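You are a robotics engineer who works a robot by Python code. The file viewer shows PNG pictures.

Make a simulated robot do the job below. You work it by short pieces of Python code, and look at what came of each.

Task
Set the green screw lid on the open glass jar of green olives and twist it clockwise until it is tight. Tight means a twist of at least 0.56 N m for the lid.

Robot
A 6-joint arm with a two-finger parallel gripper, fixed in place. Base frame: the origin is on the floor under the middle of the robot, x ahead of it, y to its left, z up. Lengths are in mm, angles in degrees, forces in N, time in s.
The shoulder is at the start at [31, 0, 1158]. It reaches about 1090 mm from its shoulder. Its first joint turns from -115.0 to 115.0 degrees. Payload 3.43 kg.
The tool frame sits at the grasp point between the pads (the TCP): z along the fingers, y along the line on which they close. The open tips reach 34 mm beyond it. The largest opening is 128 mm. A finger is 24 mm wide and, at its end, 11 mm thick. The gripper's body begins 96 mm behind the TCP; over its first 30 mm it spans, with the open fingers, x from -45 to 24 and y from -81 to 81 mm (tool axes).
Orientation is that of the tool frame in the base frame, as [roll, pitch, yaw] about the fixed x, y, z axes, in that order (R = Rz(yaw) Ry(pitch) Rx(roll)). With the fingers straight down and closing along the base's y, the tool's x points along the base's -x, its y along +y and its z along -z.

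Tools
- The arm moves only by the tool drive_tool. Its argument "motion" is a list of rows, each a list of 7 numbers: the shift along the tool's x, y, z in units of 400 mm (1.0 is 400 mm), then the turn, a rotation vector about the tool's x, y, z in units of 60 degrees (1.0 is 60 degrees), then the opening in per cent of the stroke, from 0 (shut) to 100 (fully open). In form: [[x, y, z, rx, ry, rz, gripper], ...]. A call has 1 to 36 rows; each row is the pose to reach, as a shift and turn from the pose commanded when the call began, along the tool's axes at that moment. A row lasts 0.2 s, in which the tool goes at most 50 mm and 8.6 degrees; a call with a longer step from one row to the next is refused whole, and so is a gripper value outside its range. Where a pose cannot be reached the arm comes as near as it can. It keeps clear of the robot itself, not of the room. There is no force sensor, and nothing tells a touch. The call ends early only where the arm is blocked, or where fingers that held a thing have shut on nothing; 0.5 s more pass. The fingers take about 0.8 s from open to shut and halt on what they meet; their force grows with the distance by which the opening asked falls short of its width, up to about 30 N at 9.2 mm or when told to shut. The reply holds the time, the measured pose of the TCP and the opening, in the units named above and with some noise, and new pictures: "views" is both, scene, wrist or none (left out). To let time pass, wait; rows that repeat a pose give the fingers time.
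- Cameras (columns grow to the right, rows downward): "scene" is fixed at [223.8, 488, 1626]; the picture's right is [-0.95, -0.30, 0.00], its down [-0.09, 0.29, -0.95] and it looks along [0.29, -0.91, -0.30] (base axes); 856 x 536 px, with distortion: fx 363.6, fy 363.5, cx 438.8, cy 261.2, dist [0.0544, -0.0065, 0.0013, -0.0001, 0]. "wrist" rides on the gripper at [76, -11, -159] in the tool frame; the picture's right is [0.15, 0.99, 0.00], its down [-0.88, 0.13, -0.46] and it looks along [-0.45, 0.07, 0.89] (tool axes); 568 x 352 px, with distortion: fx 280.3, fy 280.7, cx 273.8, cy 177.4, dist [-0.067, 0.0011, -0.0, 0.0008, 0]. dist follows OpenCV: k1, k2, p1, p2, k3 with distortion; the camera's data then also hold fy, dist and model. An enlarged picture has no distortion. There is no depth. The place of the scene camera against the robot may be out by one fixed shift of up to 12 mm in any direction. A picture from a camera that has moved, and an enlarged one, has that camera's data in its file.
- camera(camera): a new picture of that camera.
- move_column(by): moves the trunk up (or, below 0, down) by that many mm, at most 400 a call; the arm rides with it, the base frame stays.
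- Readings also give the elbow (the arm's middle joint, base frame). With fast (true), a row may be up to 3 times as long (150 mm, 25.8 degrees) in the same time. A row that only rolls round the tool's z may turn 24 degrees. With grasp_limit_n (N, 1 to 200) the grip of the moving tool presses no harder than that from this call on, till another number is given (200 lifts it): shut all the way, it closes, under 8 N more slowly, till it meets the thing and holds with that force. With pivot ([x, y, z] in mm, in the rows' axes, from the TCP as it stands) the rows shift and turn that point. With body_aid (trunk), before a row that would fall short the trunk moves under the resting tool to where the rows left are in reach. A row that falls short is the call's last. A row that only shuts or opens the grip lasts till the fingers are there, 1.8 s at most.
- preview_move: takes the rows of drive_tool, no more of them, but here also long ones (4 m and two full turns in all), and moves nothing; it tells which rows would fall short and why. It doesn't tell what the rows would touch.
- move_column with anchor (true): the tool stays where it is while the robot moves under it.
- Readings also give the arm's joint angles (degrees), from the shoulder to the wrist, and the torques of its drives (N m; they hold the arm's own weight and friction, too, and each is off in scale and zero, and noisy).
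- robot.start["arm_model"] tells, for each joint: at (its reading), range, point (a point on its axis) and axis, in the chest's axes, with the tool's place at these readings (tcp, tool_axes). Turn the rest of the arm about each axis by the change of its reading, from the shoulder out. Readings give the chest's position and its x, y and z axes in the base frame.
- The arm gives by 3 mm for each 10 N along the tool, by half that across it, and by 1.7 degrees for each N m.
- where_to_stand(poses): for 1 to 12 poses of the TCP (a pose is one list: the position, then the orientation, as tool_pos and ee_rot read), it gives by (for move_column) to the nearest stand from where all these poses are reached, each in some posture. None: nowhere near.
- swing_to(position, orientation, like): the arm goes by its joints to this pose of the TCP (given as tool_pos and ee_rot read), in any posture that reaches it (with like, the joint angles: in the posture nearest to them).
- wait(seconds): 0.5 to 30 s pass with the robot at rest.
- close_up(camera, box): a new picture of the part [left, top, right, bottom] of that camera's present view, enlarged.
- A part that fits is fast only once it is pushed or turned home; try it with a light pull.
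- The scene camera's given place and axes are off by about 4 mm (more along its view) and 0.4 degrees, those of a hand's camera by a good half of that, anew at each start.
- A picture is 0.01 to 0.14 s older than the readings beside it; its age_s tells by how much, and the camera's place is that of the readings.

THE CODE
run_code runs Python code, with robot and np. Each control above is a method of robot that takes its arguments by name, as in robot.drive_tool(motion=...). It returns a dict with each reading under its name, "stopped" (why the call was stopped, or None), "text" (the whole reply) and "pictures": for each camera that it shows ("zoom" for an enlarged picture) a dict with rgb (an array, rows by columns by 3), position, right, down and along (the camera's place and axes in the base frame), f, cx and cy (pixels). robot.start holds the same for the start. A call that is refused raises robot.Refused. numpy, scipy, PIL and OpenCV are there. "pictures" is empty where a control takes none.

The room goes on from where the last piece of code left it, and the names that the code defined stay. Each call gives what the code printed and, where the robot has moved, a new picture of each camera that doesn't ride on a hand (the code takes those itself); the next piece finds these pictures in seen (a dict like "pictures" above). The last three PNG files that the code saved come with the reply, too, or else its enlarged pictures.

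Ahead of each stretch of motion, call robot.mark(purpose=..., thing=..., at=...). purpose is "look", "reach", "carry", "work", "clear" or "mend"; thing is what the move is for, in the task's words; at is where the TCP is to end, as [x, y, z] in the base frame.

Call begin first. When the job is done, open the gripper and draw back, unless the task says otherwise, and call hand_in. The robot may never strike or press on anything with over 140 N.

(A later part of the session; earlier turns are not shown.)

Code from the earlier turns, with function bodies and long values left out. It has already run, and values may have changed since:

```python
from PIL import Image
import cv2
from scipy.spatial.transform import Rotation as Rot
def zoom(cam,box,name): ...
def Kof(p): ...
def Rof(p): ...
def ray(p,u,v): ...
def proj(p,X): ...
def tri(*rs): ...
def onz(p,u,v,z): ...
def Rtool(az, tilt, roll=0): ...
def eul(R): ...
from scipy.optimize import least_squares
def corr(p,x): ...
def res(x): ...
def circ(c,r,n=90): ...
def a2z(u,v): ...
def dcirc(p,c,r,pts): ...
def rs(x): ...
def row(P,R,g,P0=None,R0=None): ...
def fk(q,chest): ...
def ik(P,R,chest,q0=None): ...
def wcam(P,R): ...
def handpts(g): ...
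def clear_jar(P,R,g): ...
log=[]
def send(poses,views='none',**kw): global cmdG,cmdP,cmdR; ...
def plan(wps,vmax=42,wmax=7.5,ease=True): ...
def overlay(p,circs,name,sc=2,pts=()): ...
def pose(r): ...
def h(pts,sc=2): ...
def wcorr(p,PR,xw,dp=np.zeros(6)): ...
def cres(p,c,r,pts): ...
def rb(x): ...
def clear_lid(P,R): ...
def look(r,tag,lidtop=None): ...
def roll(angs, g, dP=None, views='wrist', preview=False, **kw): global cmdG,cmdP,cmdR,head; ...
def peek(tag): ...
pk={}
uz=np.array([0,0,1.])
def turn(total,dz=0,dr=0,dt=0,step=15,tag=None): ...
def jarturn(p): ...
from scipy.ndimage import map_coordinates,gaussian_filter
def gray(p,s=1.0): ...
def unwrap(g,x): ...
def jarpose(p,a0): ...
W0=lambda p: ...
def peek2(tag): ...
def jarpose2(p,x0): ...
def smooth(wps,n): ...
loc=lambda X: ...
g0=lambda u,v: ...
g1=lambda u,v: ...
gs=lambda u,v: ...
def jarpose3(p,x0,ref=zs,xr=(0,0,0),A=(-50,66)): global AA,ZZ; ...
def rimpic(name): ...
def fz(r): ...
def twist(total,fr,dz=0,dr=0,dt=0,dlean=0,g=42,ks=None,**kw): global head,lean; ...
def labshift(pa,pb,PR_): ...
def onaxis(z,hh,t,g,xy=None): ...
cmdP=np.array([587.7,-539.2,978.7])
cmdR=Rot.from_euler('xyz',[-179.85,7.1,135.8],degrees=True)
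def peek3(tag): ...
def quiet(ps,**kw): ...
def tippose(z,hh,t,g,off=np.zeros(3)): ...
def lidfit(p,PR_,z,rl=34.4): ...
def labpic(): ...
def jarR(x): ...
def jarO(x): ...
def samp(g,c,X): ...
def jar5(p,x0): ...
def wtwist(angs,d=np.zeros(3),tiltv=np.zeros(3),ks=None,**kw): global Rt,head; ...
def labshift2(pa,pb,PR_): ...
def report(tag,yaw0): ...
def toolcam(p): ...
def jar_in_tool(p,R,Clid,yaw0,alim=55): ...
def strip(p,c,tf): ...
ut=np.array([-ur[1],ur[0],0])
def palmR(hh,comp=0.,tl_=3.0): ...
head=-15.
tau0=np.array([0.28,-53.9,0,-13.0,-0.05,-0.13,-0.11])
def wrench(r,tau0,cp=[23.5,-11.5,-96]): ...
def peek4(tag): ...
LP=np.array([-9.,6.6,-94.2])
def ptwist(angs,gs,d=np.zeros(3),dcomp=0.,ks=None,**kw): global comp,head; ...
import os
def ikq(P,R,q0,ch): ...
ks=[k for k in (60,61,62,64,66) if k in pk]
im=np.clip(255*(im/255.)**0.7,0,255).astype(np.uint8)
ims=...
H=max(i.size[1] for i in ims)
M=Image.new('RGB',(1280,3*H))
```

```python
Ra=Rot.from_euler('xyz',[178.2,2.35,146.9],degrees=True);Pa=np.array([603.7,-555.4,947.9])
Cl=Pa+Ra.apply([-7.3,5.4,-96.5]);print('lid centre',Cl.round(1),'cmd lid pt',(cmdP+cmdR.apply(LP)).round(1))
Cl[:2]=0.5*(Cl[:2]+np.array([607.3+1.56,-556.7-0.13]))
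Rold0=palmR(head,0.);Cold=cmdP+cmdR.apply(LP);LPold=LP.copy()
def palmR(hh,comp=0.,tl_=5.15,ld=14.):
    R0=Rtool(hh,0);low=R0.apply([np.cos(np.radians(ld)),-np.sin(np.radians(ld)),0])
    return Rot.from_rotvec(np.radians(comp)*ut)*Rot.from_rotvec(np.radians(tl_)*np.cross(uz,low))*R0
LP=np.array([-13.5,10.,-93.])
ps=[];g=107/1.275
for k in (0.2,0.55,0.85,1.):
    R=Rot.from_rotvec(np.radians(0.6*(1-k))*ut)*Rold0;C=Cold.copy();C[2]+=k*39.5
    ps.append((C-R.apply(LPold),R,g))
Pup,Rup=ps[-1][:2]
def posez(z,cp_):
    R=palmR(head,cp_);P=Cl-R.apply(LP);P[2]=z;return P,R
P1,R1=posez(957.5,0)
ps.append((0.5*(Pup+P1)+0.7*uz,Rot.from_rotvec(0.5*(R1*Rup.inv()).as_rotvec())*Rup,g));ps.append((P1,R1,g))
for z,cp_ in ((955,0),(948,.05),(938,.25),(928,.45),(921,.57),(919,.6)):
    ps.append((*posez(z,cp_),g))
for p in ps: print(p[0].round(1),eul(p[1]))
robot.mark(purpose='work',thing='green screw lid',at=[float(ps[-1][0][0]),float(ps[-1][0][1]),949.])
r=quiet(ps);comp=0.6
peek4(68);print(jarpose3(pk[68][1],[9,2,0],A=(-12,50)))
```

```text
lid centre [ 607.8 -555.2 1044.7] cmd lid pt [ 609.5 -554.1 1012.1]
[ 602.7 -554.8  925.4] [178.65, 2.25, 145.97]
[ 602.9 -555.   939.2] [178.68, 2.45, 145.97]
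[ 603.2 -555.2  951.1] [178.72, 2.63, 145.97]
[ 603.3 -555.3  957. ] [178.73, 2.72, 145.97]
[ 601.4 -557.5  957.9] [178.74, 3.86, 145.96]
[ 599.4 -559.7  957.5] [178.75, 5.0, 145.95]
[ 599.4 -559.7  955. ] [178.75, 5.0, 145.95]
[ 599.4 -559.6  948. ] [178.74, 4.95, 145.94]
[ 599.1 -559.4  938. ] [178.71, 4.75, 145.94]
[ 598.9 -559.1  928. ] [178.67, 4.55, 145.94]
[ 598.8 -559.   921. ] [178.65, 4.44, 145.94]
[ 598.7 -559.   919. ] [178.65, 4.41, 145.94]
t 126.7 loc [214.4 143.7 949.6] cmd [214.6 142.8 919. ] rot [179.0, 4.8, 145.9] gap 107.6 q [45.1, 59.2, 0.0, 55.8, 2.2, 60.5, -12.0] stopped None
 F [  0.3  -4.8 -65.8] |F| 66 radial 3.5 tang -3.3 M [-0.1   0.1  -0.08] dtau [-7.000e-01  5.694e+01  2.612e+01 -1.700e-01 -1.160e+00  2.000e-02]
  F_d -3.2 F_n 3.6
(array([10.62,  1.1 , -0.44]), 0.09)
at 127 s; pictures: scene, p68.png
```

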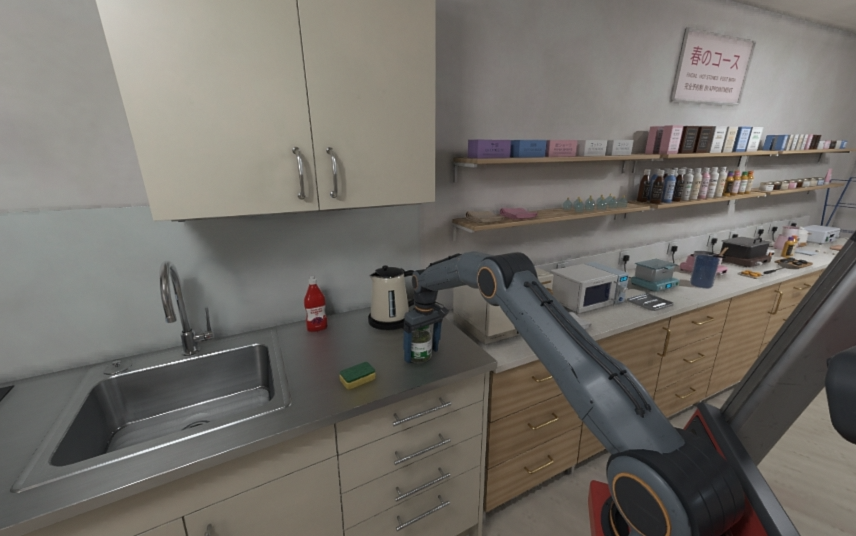

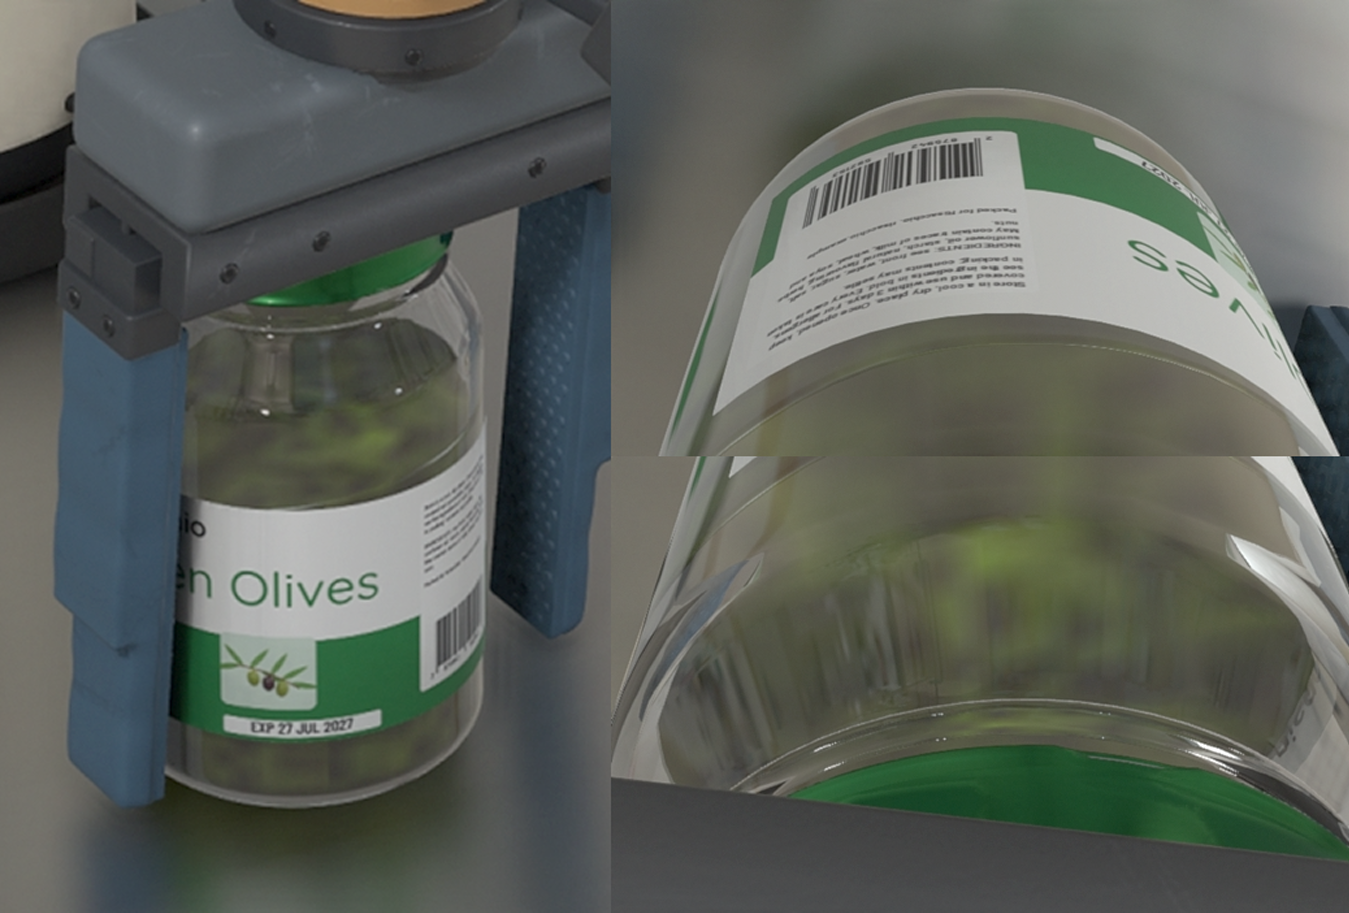

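```python
def ptw2(angs,gs,dys,dzs,dxs=None):
    global head,LP
    C=cmdP+cmdR.apply(LP);ps=[]
    if dxs is None: dxs=[0]*len(angs)
    for a,g,dy,dz,dx in zip(angs,gs,dys,dzs,dxs):
        R=palmR(head-a,comp);L=LP-np.array([dx,dy,0]);ps.append((C+dz*uz-R.apply(L),R,g/1.275))
    r=quiet(ps);head-=angs[-1];LP=L;return r
r=ptw2([0.3,1,1.8,2.6,3.4,4.4,5.4,6],[101,101,97,97,97,93.5,93.5,93.5],[0,0,0,0,0.2,0.9,1.6,1.8],[-1]+[-1.5]*7)
peek4(69);print(jarpose3(pk[69][1],[14,1,0],A=(-12,45)))
```

```text
t 128.7 loc [215.5 141.6 947.9] cmd [216.9 141.7 917.5] rot [178.2, 4.2, 141.4] gap 98.6 q [45.2, 59.5, 0.0, 55.3, 2.6, 61.3, -7.7] stopped None
 F [  2.5  -0.6 -74.6] |F| 75 radial 2.2 tang 1.3 M [-0.05  0.05 -0.29] dtau [-3.66 59.78 29.1   0.56 -1.21  0.34]
  F_d 1.4 F_n 2.2
(array([14.9 ,  1.01, -1.68]), 0.12)
at 129 s; pictures: scene, p69.png
```

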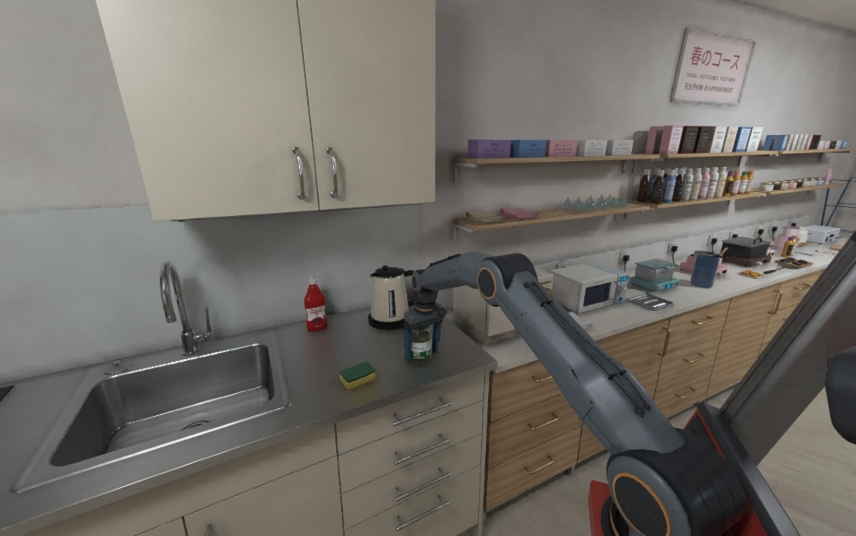

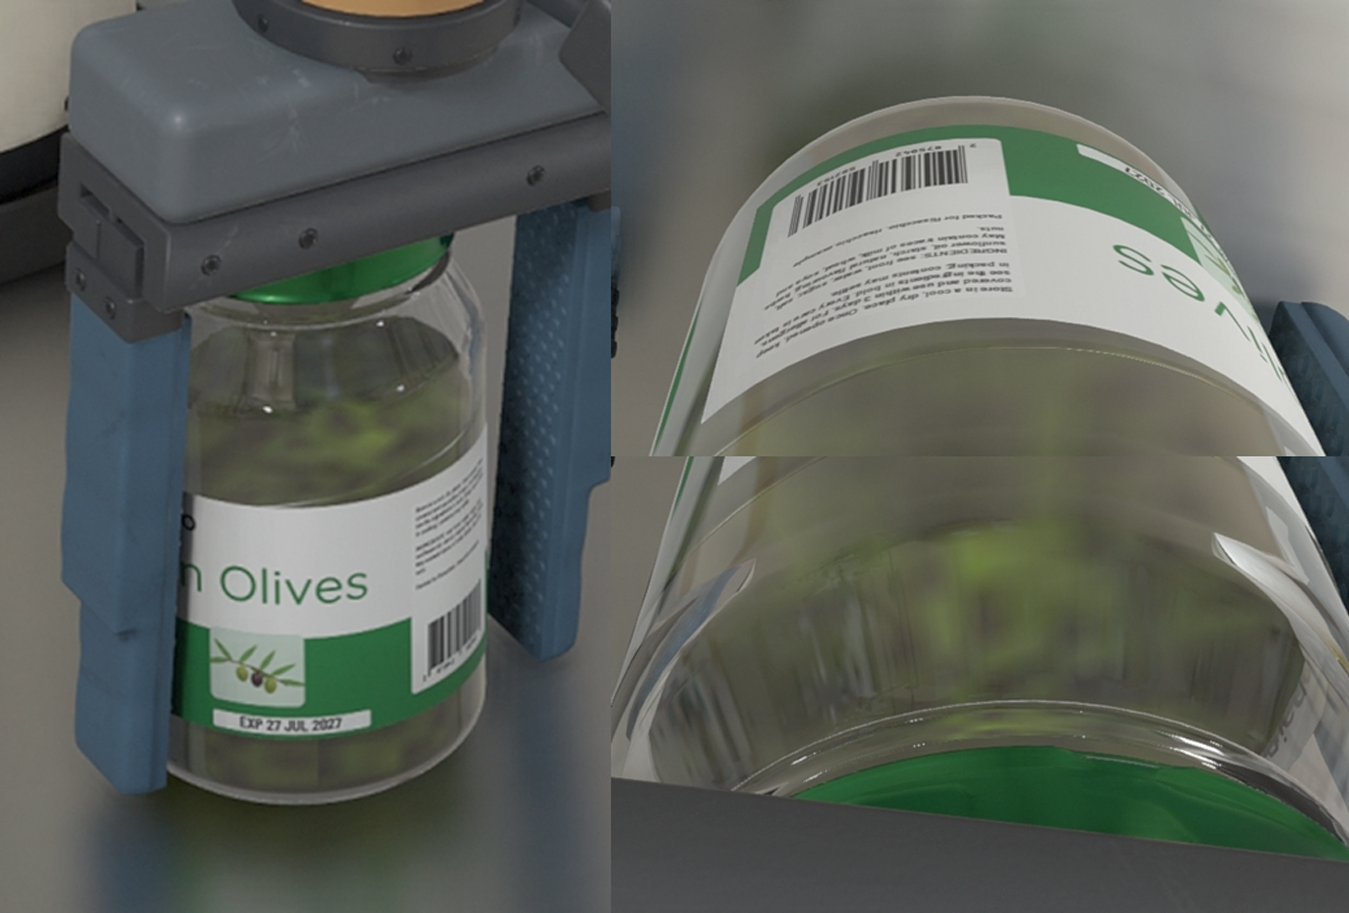

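```python
def cmpk(ks,y0=190,y1=320):
    im=np.vstack([pk[k][0]['rgb'][y0:y1,100:568] for k in ks]);im=np.clip(255*(im/255.)**0.7,0,255).astype(np.uint8)
    Image.fromarray(cv2.resize(im,None,fx=3,fy=3,interpolation=cv2.INTER_CUBIC)).save('cmp.png')
cmpk([68,69])
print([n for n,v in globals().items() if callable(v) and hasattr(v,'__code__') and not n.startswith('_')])
a=pk[69][0];print({k:(v if k!='rgb' else v.shape) for k,v in a.items()})
```

```text
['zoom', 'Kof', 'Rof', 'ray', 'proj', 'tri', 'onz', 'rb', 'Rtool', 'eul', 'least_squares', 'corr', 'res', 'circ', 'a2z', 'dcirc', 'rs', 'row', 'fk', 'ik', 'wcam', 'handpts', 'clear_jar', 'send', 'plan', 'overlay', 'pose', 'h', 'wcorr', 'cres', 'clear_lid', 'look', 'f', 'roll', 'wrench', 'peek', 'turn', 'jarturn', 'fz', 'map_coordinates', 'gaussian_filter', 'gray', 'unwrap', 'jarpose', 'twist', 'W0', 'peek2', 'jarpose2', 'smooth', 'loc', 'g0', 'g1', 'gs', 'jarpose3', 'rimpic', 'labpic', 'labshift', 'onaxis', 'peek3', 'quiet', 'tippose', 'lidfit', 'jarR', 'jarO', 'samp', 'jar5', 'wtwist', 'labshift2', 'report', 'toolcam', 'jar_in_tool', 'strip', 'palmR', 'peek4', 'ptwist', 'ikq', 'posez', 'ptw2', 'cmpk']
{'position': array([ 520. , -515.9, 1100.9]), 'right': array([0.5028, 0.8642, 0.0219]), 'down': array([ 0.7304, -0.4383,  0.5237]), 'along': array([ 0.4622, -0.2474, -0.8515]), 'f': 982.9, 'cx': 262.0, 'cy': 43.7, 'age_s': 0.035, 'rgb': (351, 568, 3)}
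at 129 s; pictures: cmp.png
```

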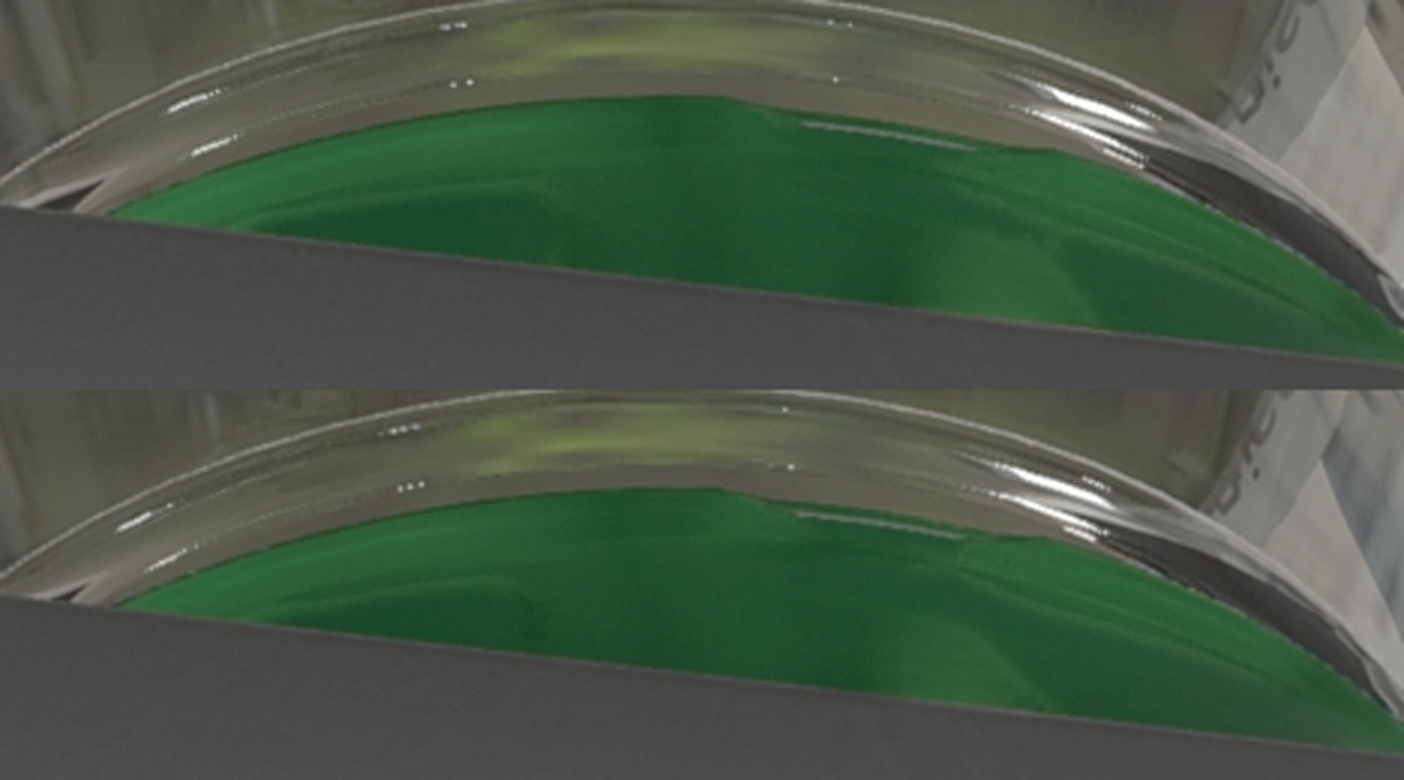

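```python
r=ptw2([0.6,1.4,2.2,3.0],[90.2]*4,[0.3,1.0,1.5,1.6],[0,0,0,0])
peek4(70);print(jarpose3(pk[70][1],[17,1,-1],A=(-14,42)));cmpk([68,69,70])
```

```text
t 129.9 loc [217.2 141.7 948.6] cmd [218.7 141.3 917.6] rot [177.9, 4.5, 138.2] gap 94.8 q [45.1, 59.2, 0.0, 55.8, 2.7, 60.8, -4.6] stopped None
 F [ -2.6   7.4 -67.4] |F| 68 radial -7.0 tang 3.5 M [-0.04  0.04 -0.04] dtau [-5.44 58.05 27.29  0.67  0.36  0.23]
  F_d 3.4 F_n -7.1
(array([18.46,  0.61, -2.32]), 0.16)
at 130 s; pictures: scene, p70.png, cmp.png
```

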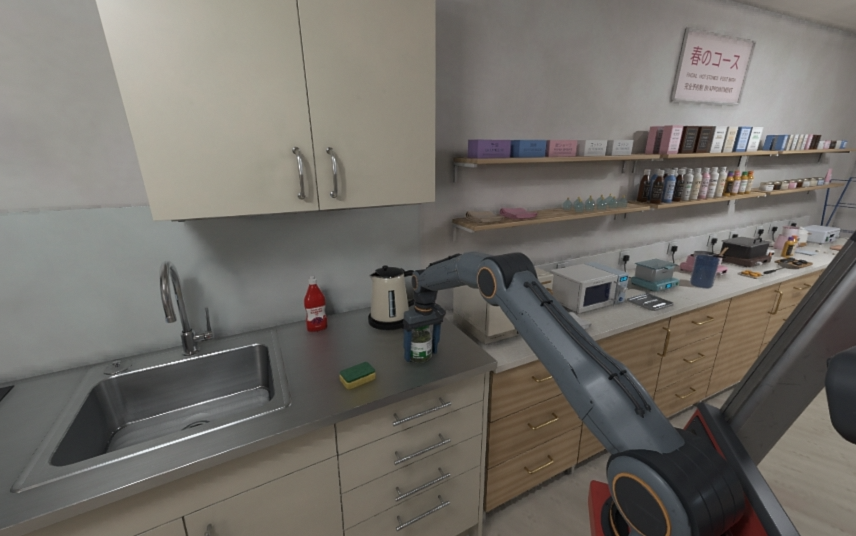

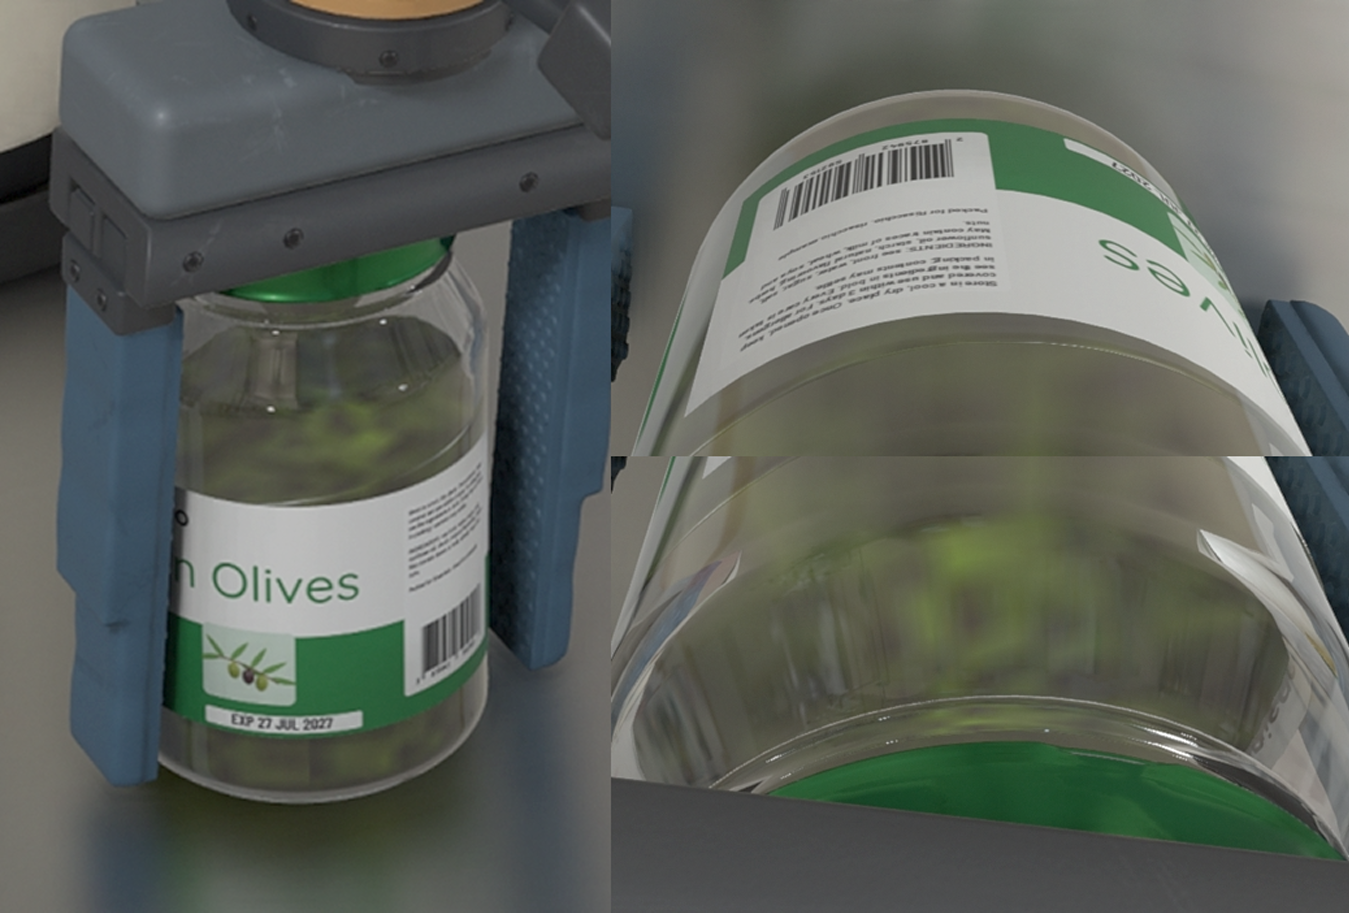

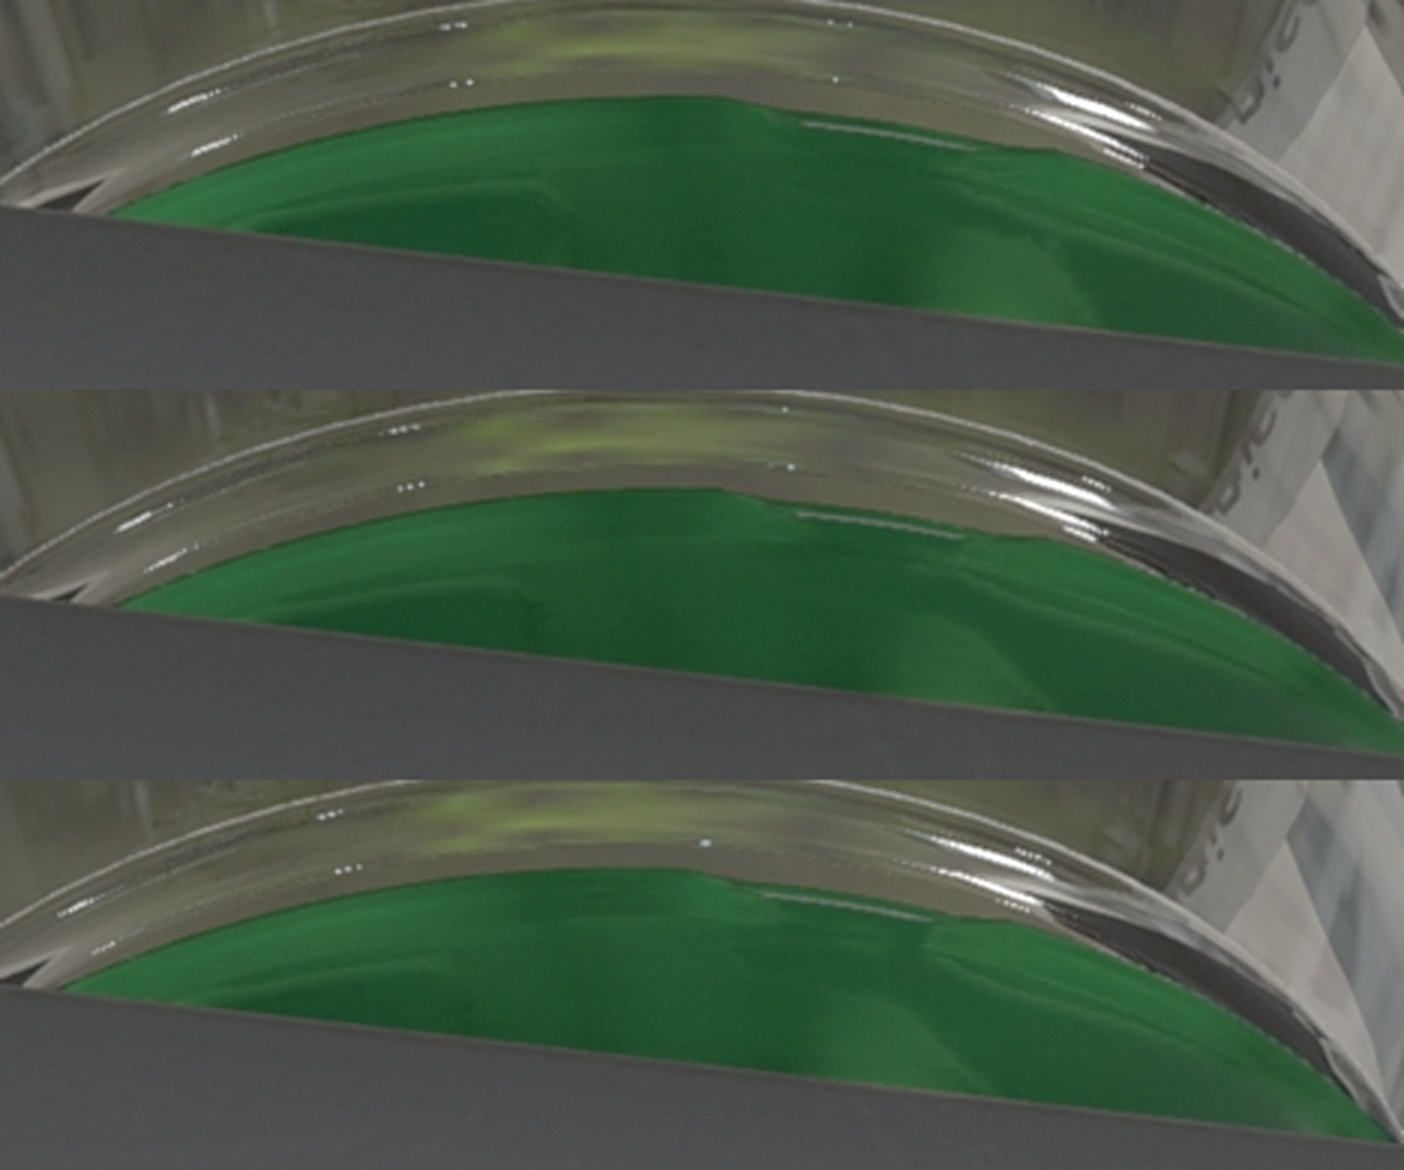

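```python
def lidedge(p):
    im=gaussian_filter(p['rgb'].astype(float),(0.6,0.8,0));s=(im[...,1]-im[...,0])/(im[...,1]+im[...,0]+1);pts=[]
    for u in range(4,564,2):
        col=s[130:,u];ok=np.where((col[:-6]>.2)&(col[3:-3]>.2)&(col[6:]>.2))[0]
        if len(ok) and ok[0]>0:
            v=ok[0];pts.append((u,130+v-1+np.clip((.2-col[v-1])/(col[v]-col[v-1]+1e-9),0,1)))
    return np.array(pts)
A_,Z_=np.meshgrid(np.radians(np.arange(-58,28,.35)),np.arange(-120,-58,.6))
BL=np.c_[41.6*np.cos(A_).ravel(),41.6*np.sin(A_).ravel(),-Z_.ravel()]
def TFj(x): return Rot.from_rotvec(np.radians([x[1],x[2],0]))*Rot.from_euler('z',x[0],degrees=True),x[3:6]
def tilt0(rpy):
    d=Rot.from_euler('xyz',rpy,degrees=True).inv().apply([0,0,-1]);return [-np.degrees(d[1]),np.degrees(d[0])]
def edgepolar(tag,x,zl=14.):
    c=toolcam(pk[tag][0]);Rj,o=TFj(x);n=Rj.apply([0,0,1]);rays=EDG[tag];t=((o+zl*n-c['position'])@n)/(rays@n)
    Q=Rj.inv().apply(c['position']+rays*t[:,None]-o);return np.degrees(np.arctan2(Q[:,1],Q[:,0])),np.hypot(Q[:,0],Q[:,1])
EDG={}
def prep(tag):
    c=toolcam(pk[tag][0]);EDG[tag]=np.array([ray(c,u,v)[1] for u,v in lidedge(pk[tag][0])])
prep(63)
x63=np.r_[0,tilt0([179.7,2.8,165.2]),-7.6,6.6,-96.5]
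s=least_squares(lambda y:edgepolar(63,np.r_[x63[:3],y,x63[5]])[1]-35.,x63[3:5],loss='cauchy',f_scale=.05);x63[3:5]=s.x;print(x63.round(2))
def fitj(tag,x0):
    prep(tag);x=np.array(x0,float);c=toolcam(pk[tag][2]);c0_=toolcam(pk[63][2]);R0,o0=TFj(x63)
    for s_ in (8,3,1):
        rf=samp(gray(pk[63][2],s_),c0_,R0.apply(BL)+o0);g=gray(pk[tag][2],s_)
        def f(y):
            xx=y-100+x;Rj,o=TFj(xx);e=edgepolar(tag,xx)[1]-35.;sc=.1*s_
            return np.r_[(samp(g,c,Rj.apply(BL)+o)-rf)*30/np.sqrt(len(BL)),np.sign(e)*np.sqrt(np.log1p((e/sc)**2))*.5,(xx[5]-x0[5])*2]
        s=least_squares(f,np.full(6,100.),diff_step=1e-4);x=s.x-100+x
    return x
XJ={63:x63}
for tag,rpy,xy in [(64,[178.5,2.7,153.7],(-7.6,7)),(66,[178.2,2.3,146.8],(-7.3,5.4)),(68,[179,4.8,145.9],(-13,10)),(69,[178.2,4.2,141.4],(-13,10)),(70,[177.9,4.5,138.2],(-13,8))]:
    XJ[tag]=fitj(tag,np.r_[0,tilt0(rpy),xy,-96.5+(1.2 if tag>66 else 0)]);print(tag,XJ[tag].round(2),np.round(tilt0(rpy),1))
def plotn(tags):
    im=np.full((150*len(tags)+40,1300,3),255,np.uint8)
    for a in range(-40,40,5):
        u=int((a+45)*16);cv2.line(im,(u,0),(u,im.shape[0]),(210,210,210),1);cv2.putText(im,str(a),(u,14),0,.45,(0,0,0))
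    for i,t in enumerate(tags):
        a,rr=edgepolar(t,XJ[t]);cv2.putText(im,str(t),(4,70+150*i),0,.6,(0,0,0))
        for aa,r_ in zip(a,rr): cv2.circle(im,(int((aa+45)*16),int(70+150*i-(r_-35)*120)),2,(200,0,0),-1)
    Image.fromarray(im).save('cmp.png')
plotn([63,64,66,68,69,70])
```

```text
[  0.     0.3    2.8   -9.09   6.96 -96.5 ]
64 [ 2.000e-02  1.520e+00  2.310e+00 -8.860e+00  6.650e+00 -9.702e+01] [1.5 2.7]
66 [  0.23   1.63   2.14  -8.55   5.01 -97.17] [1.8 2.3]
68 [  0.33   0.84   4.69 -15.01   9.24 -95.33] [1.  4.8]
69 [  0.1    1.74   4.05 -15.03   9.25 -95.56] [1.8 4.2]
70 [  0.51   1.99   4.24 -14.87   7.64 -95.47] [2.1 4.5]
at 130 s; pictures: cmp.png
```

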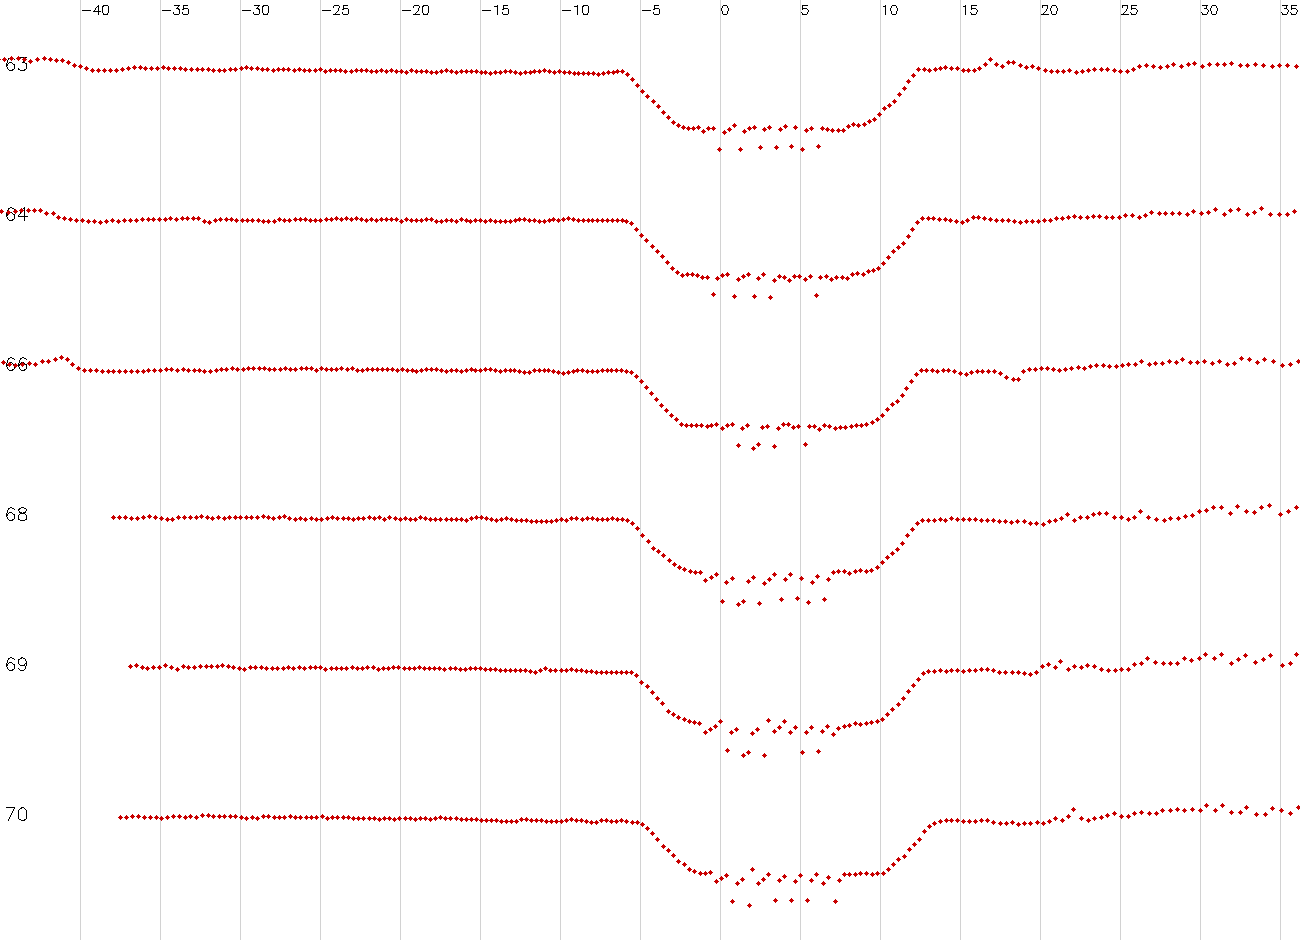

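```python
Pa,Ra=pose(r);Cl=Pa+Ra.apply(XJ[70][3:6]+[1.3,0.3,0]);print('lid centre',Cl.round(1),'scene',607.3+.61,-556.7-2.32)
Cl[:2]=0.5*(Cl[:2]+np.array([607.3+.61,-556.7-2.32]))
Rold0=palmR(head,0.);Cold=cmdP+cmdR.apply(LP);LPold=LP.copy()
PIT,ROL=15.,1.2
def palmR(hh,comp=0.,pit=None):
    return Rot.from_rotvec(np.radians(comp)*ut)*Rot.from_euler('xyz',[180-ROL,PIT if pit is None else pit,180+hh],degrees=True)
ps=[];g=108/1.275
for k in (0.2,0.55,0.85,1.):
    R=Rot.from_rotvec(np.radians(0.6*(1-k))*ut)*Rold0;C=Cold.copy();C[2]+=k*40;C[:2]+=k*k*0.6*(Cl[:2]-Cold[:2])
    ps.append((C-R.apply(LPold),R,g))
def posed(hh,pit,xc,yc,dz,cp_):
    R=palmR(hh,cp_,pit);L=np.array([xc,yc,-96+34.5*np.sin(np.radians(pit))]);return np.r_[Cl[:2],1045.9+dz]-R.apply(L),R
for k in (0.2,0.55,0.85,1.):
    ps.append((*posed(head-3*k,5+10*k,-13.5-3.8*k,8+3*k,6,0),g))
head-=3;LP=np.array([-17.3,11,-96+34.5*np.sin(np.radians(15))])
for dz,cp_ in ((3,0),(-4,.05),(-14,.25),(-24,.45),(-31,.57),(-33,.6)):
    ps.append((*posed(head,15,-17.3,11,dz,cp_),g))
for p in ps: print(p[0].round(1),eul(p[1]))
robot.mark(purpose='work',thing='green screw lid',at=[float(ps[-1][0][0]),float(ps[-1][0][1]),954.])
r=quiet(ps);comp=0.6;w=wrench(r,tau0,cp=[16,8,-96])
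peek4(71);print(jarpose3(pk[71][1],[19,1,-2],A=(-20,40)))
XJ[71]=fitj(71,np.r_[-3,tilt0(r['ee_rot']),-18.5,10.5,-90]);print(XJ[71].round(2));plotn([68,70,71])
```

```text
lid centre [ 607.2 -557.1 1045.1] scene 607.91 -559.0200000000001
[ 600.7 -555.2  925.6] [178.74, 4.52, 136.94]
[ 600.8 -555.8  939.6] [178.75, 4.73, 136.95]
[ 600.9 -556.5  951.5] [178.75, 4.91, 136.95]
[ 600.9 -556.9  957.5] [178.75, 5.0, 136.95]
[ 600.8 -560.9  958.9] [178.8, 7.0, 136.4]
[ 602.9 -564.3  960.7] [178.8, 10.5, 135.35]
[ 604.4 -567.2  962.3] [178.8, 13.5, 134.45]
[ 605.1 -568.7  963.1] [178.8, 15.0, 134.0]
[ 605.1 -568.7  960.1] [178.8, 15.0, 134.0]
[ 605.  -568.6  953.1] [178.8, 14.95, 134.0]
[ 604.8 -568.4  943.1] [178.81, 14.75, 134.0]
[ 604.6 -568.2  933.1] [178.82, 14.55, 134.0]
[ 604.4 -568.1  926.1] [178.82, 14.43, 134.01]
[ 604.4 -568.   924.1] [178.82, 14.4, 134.01]
t 133.1 loc [212.3 152.1 952.5] cmd [212.2 153.1 924.1] rot [178.6, 13.8, 134.4] gap 108.7 q [45.1, 54.4, 0.0, 65.6, 1.9, 46.3, -0.6] stopped None
 F [  1.3  -9.7 -67.3] |F| 68 radial 7.7 tang -6.0 M [-0.06  0.06 -0.02] dtau [ 2.040e+00  5.437e+01  2.435e+01 -7.600e-01 -3.000e-01 -5.000e-02]
  F_d -5.9 F_n 7.7
 F [  6.8  -9.3 -69.7] |F| 71 radial 11.4 tang -2.0 M [ 0.01 -0.01 -0.05] dtau [ 2.040e+00  5.437e+01  2.435e+01 -7.600e-01 -3.000e-01 -5.000e-02]
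(array([20.38,  0.41, -1.75]), 0.12)
[ -1.29   1.33  13.61 -18.55  10.86 -90.  ]
at 133 s; pictures: scene, p71.png, cmp.png
```

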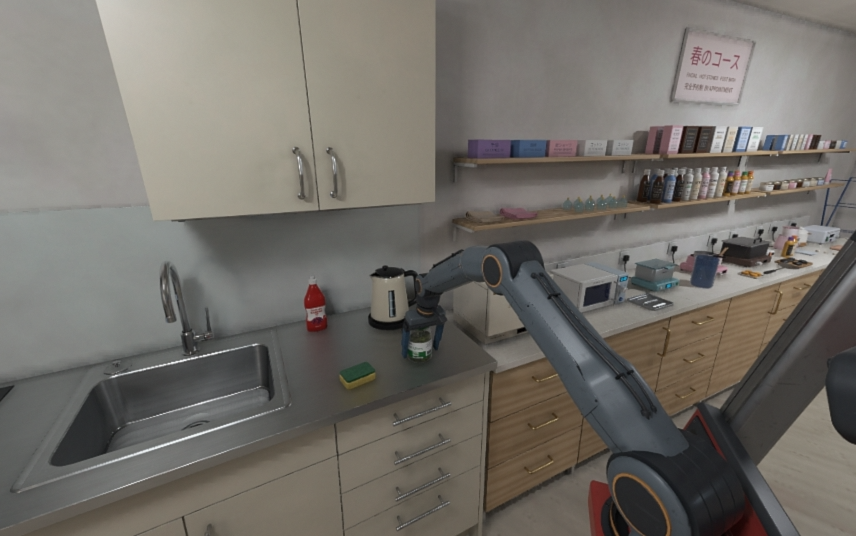

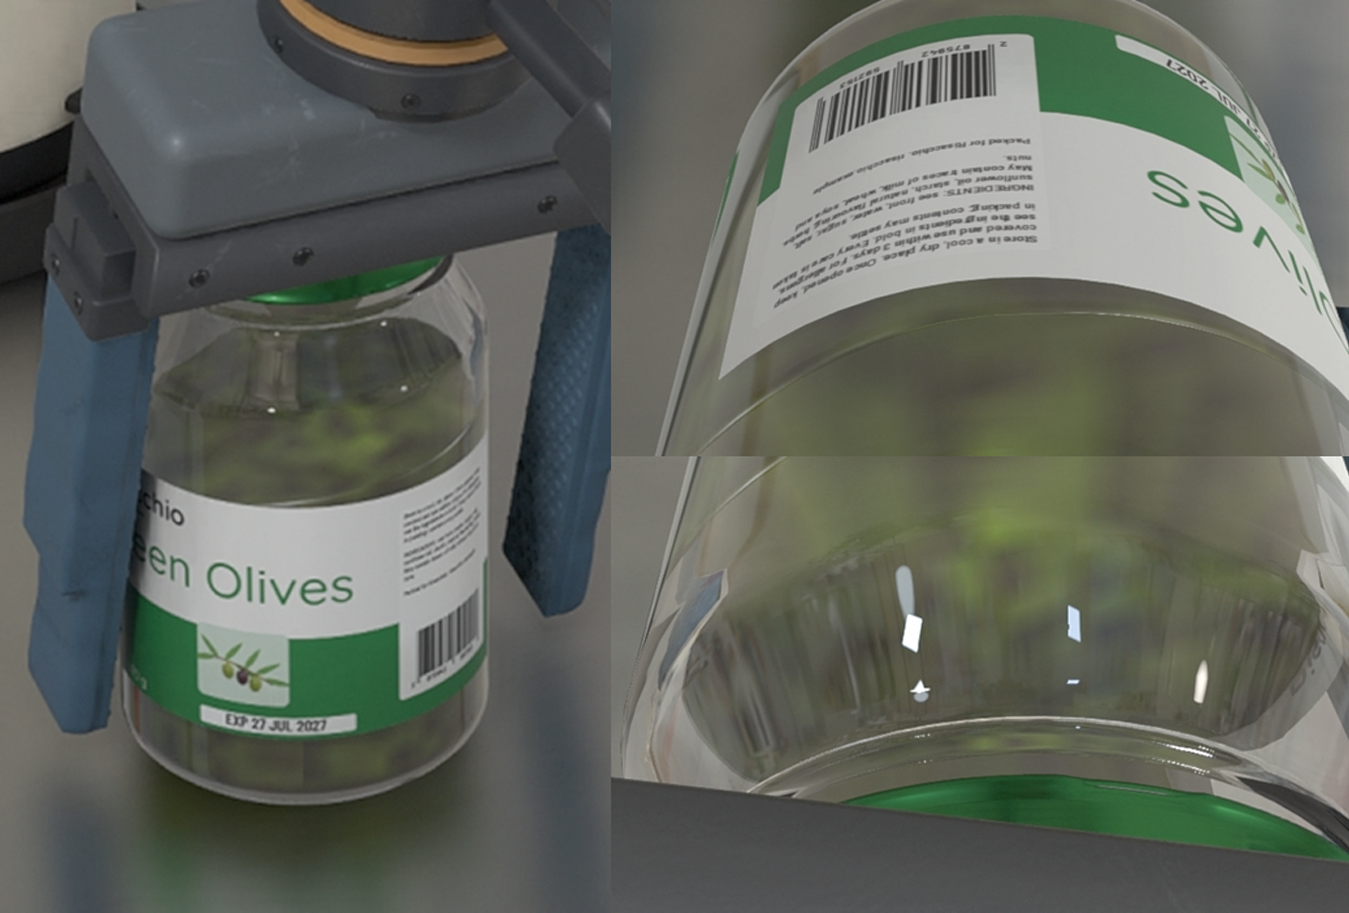

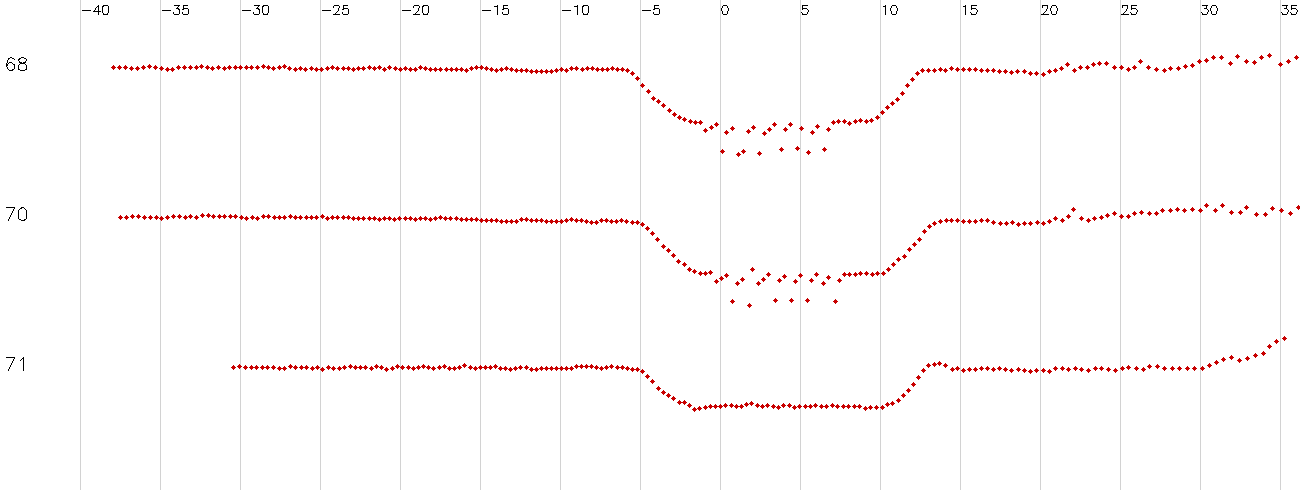

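```python
r=ptw2([0.1,0.4,1.1,1.9,2.7,3.5,4.3,5],[103.5,103.5,97,97,97,93.5,93.5,93.5],[0,0,0.2,0.6,0.9,1.5,2.1,2.3],[-1.7]+[-2.7]*7,[0,0,-.1,-.25,-.4,-.55,-.7,-.8])
w=wrench(r,tau0,cp=[16,7,-96])
peek4(72);print(jarpose3(pk[72][1],[23,1,-2],A=(-20,36)))
XJ[72]=fitj(72,np.r_[-1.3,tilt0(r['ee_rot']),-18.5,9.,-90]);print(XJ[72].round(2));plotn([68,71,72])
```

```text
t 135.2 loc [215.3 152.8 952.2] cmd [213.9 153.3 921.6] rot [177.3, 13.4, 130.0] gap 97.7 q [45.0, 54.4, 0.0, 65.5, 2.1, 46.6, 3.6] stopped None
 F [ -0.6  -4.7 -70.8] |F| 71 radial 2.9 tang -3.8 M [-0.08  0.08 -0.02] dtau [ 3.400e-01  5.632e+01  2.791e+01 -7.500e-01  4.100e-01  3.000e-02]
  F_d -3.8 F_n 2.9
 F [  5.1  -5.5 -74.8] |F| 75 radial 7.5 tang -0.4 M [-0.    0.   -0.15] dtau [ 3.400e-01  5.632e+01  2.791e+01 -7.500e-01  4.100e-01  3.000e-02]
(array([24.4 , -0.32, -2.88]), 0.13)
[ -1.52   2.68  13.16 -18.81   9.61 -90.24]
at 135 s; pictures: scene, p72.png, cmp.png
```

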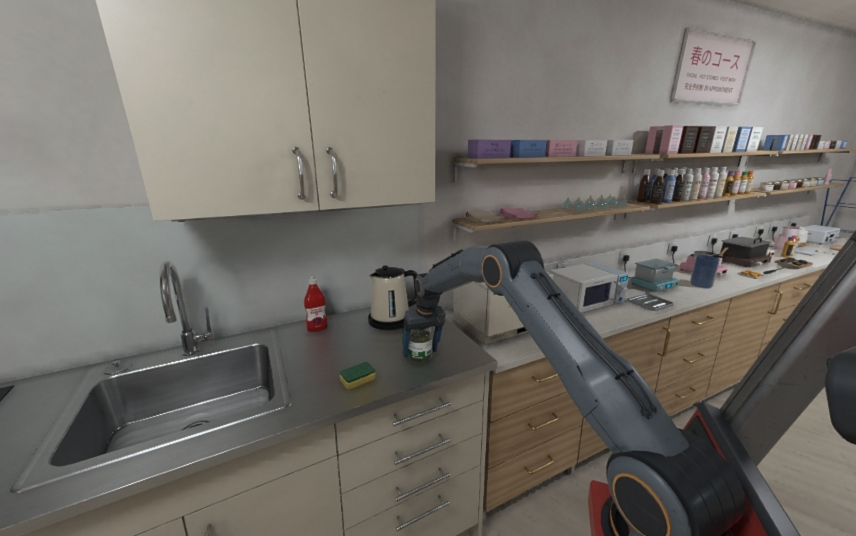

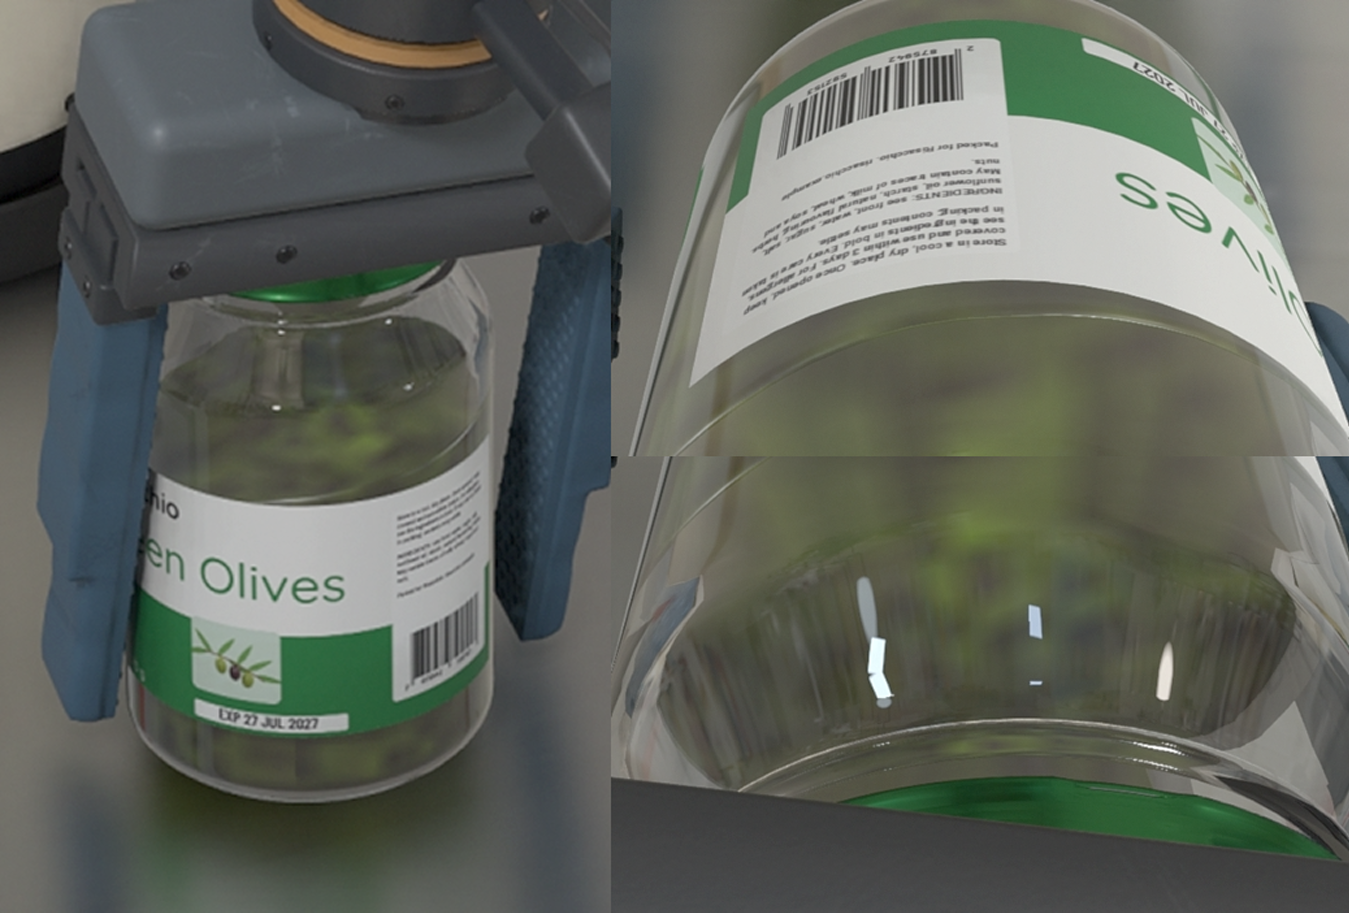

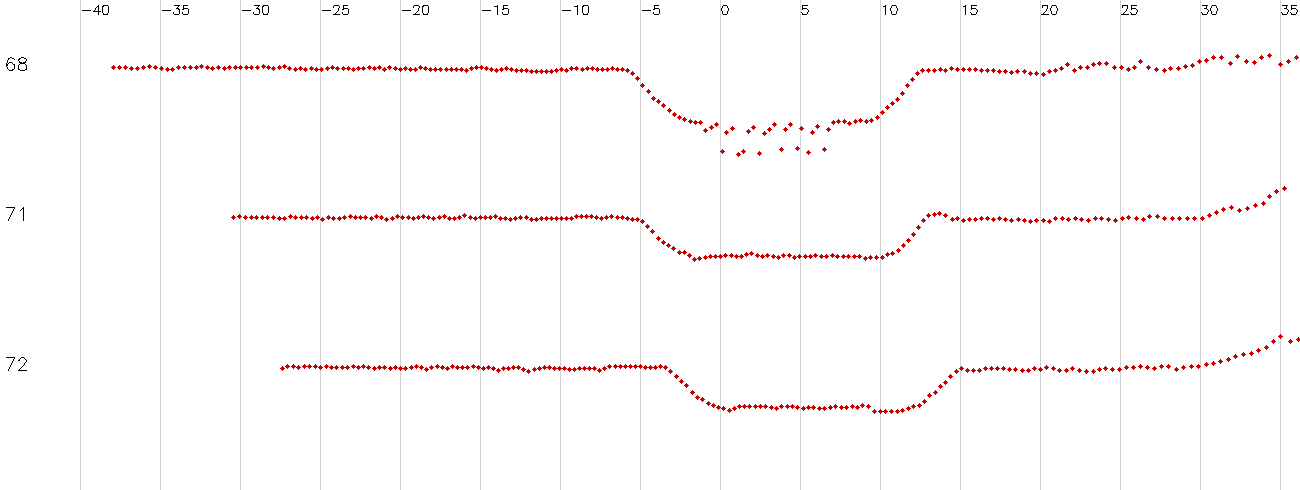

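```python
r=ptw2([0.6,1.3,2.0,2.7,3.4,4.0],[90.2]*3+[86.9]*3,[0.6,1.4,2.1,2.8,3.5,3.9],[-.5]*6,[-.1,-.2,-.3,-.4,-.5,-.6])
w=wrench(r,tau0,cp=[16,3,-96])
peek4(73);print(jarpose3(pk[73][1],[27,0,-3],A=(-22,33)))
XJ[73]=fitj(73,np.r_[-1.5,tilt0(r['ee_rot']),-18.8,7.,-90.3]);print(XJ[73].round(2));plotn([68,71,72,73])
```

```text
t 137.7 loc [217.9 153.3 952.4] cmd [217.3 154.  921.3] rot [176.9, 13.9, 125.6] gap 90.4 q [44.4, 54.4, 0.0, 65.7, 0.9, 46.0, 9.0] stopped None
 F [  7.3  -4.6 -74.1] |F| 75 radial 8.5 tang 1.7 M [-0.03  0.03  0.08] dtau [-3.220e+00  5.930e+01  2.605e+01  3.600e-01 -3.600e-01  2.000e-02]
  F_d 1.8 F_n 8.5
 F [ 13.5  -5.2 -75.5] |F| 77 radial 13.4 tang 5.6 M [ 0.02 -0.02  0.02] dtau [-3.220e+00  5.930e+01  2.605e+01  3.600e-01 -3.600e-01  2.000e-02]
(array([29.33,  0.23, -3.43]), 0.17)
[ -0.98   3.03  13.46 -18.92   6.14 -90.09]
at 138 s; pictures: scene, p73.png, cmp.png
```

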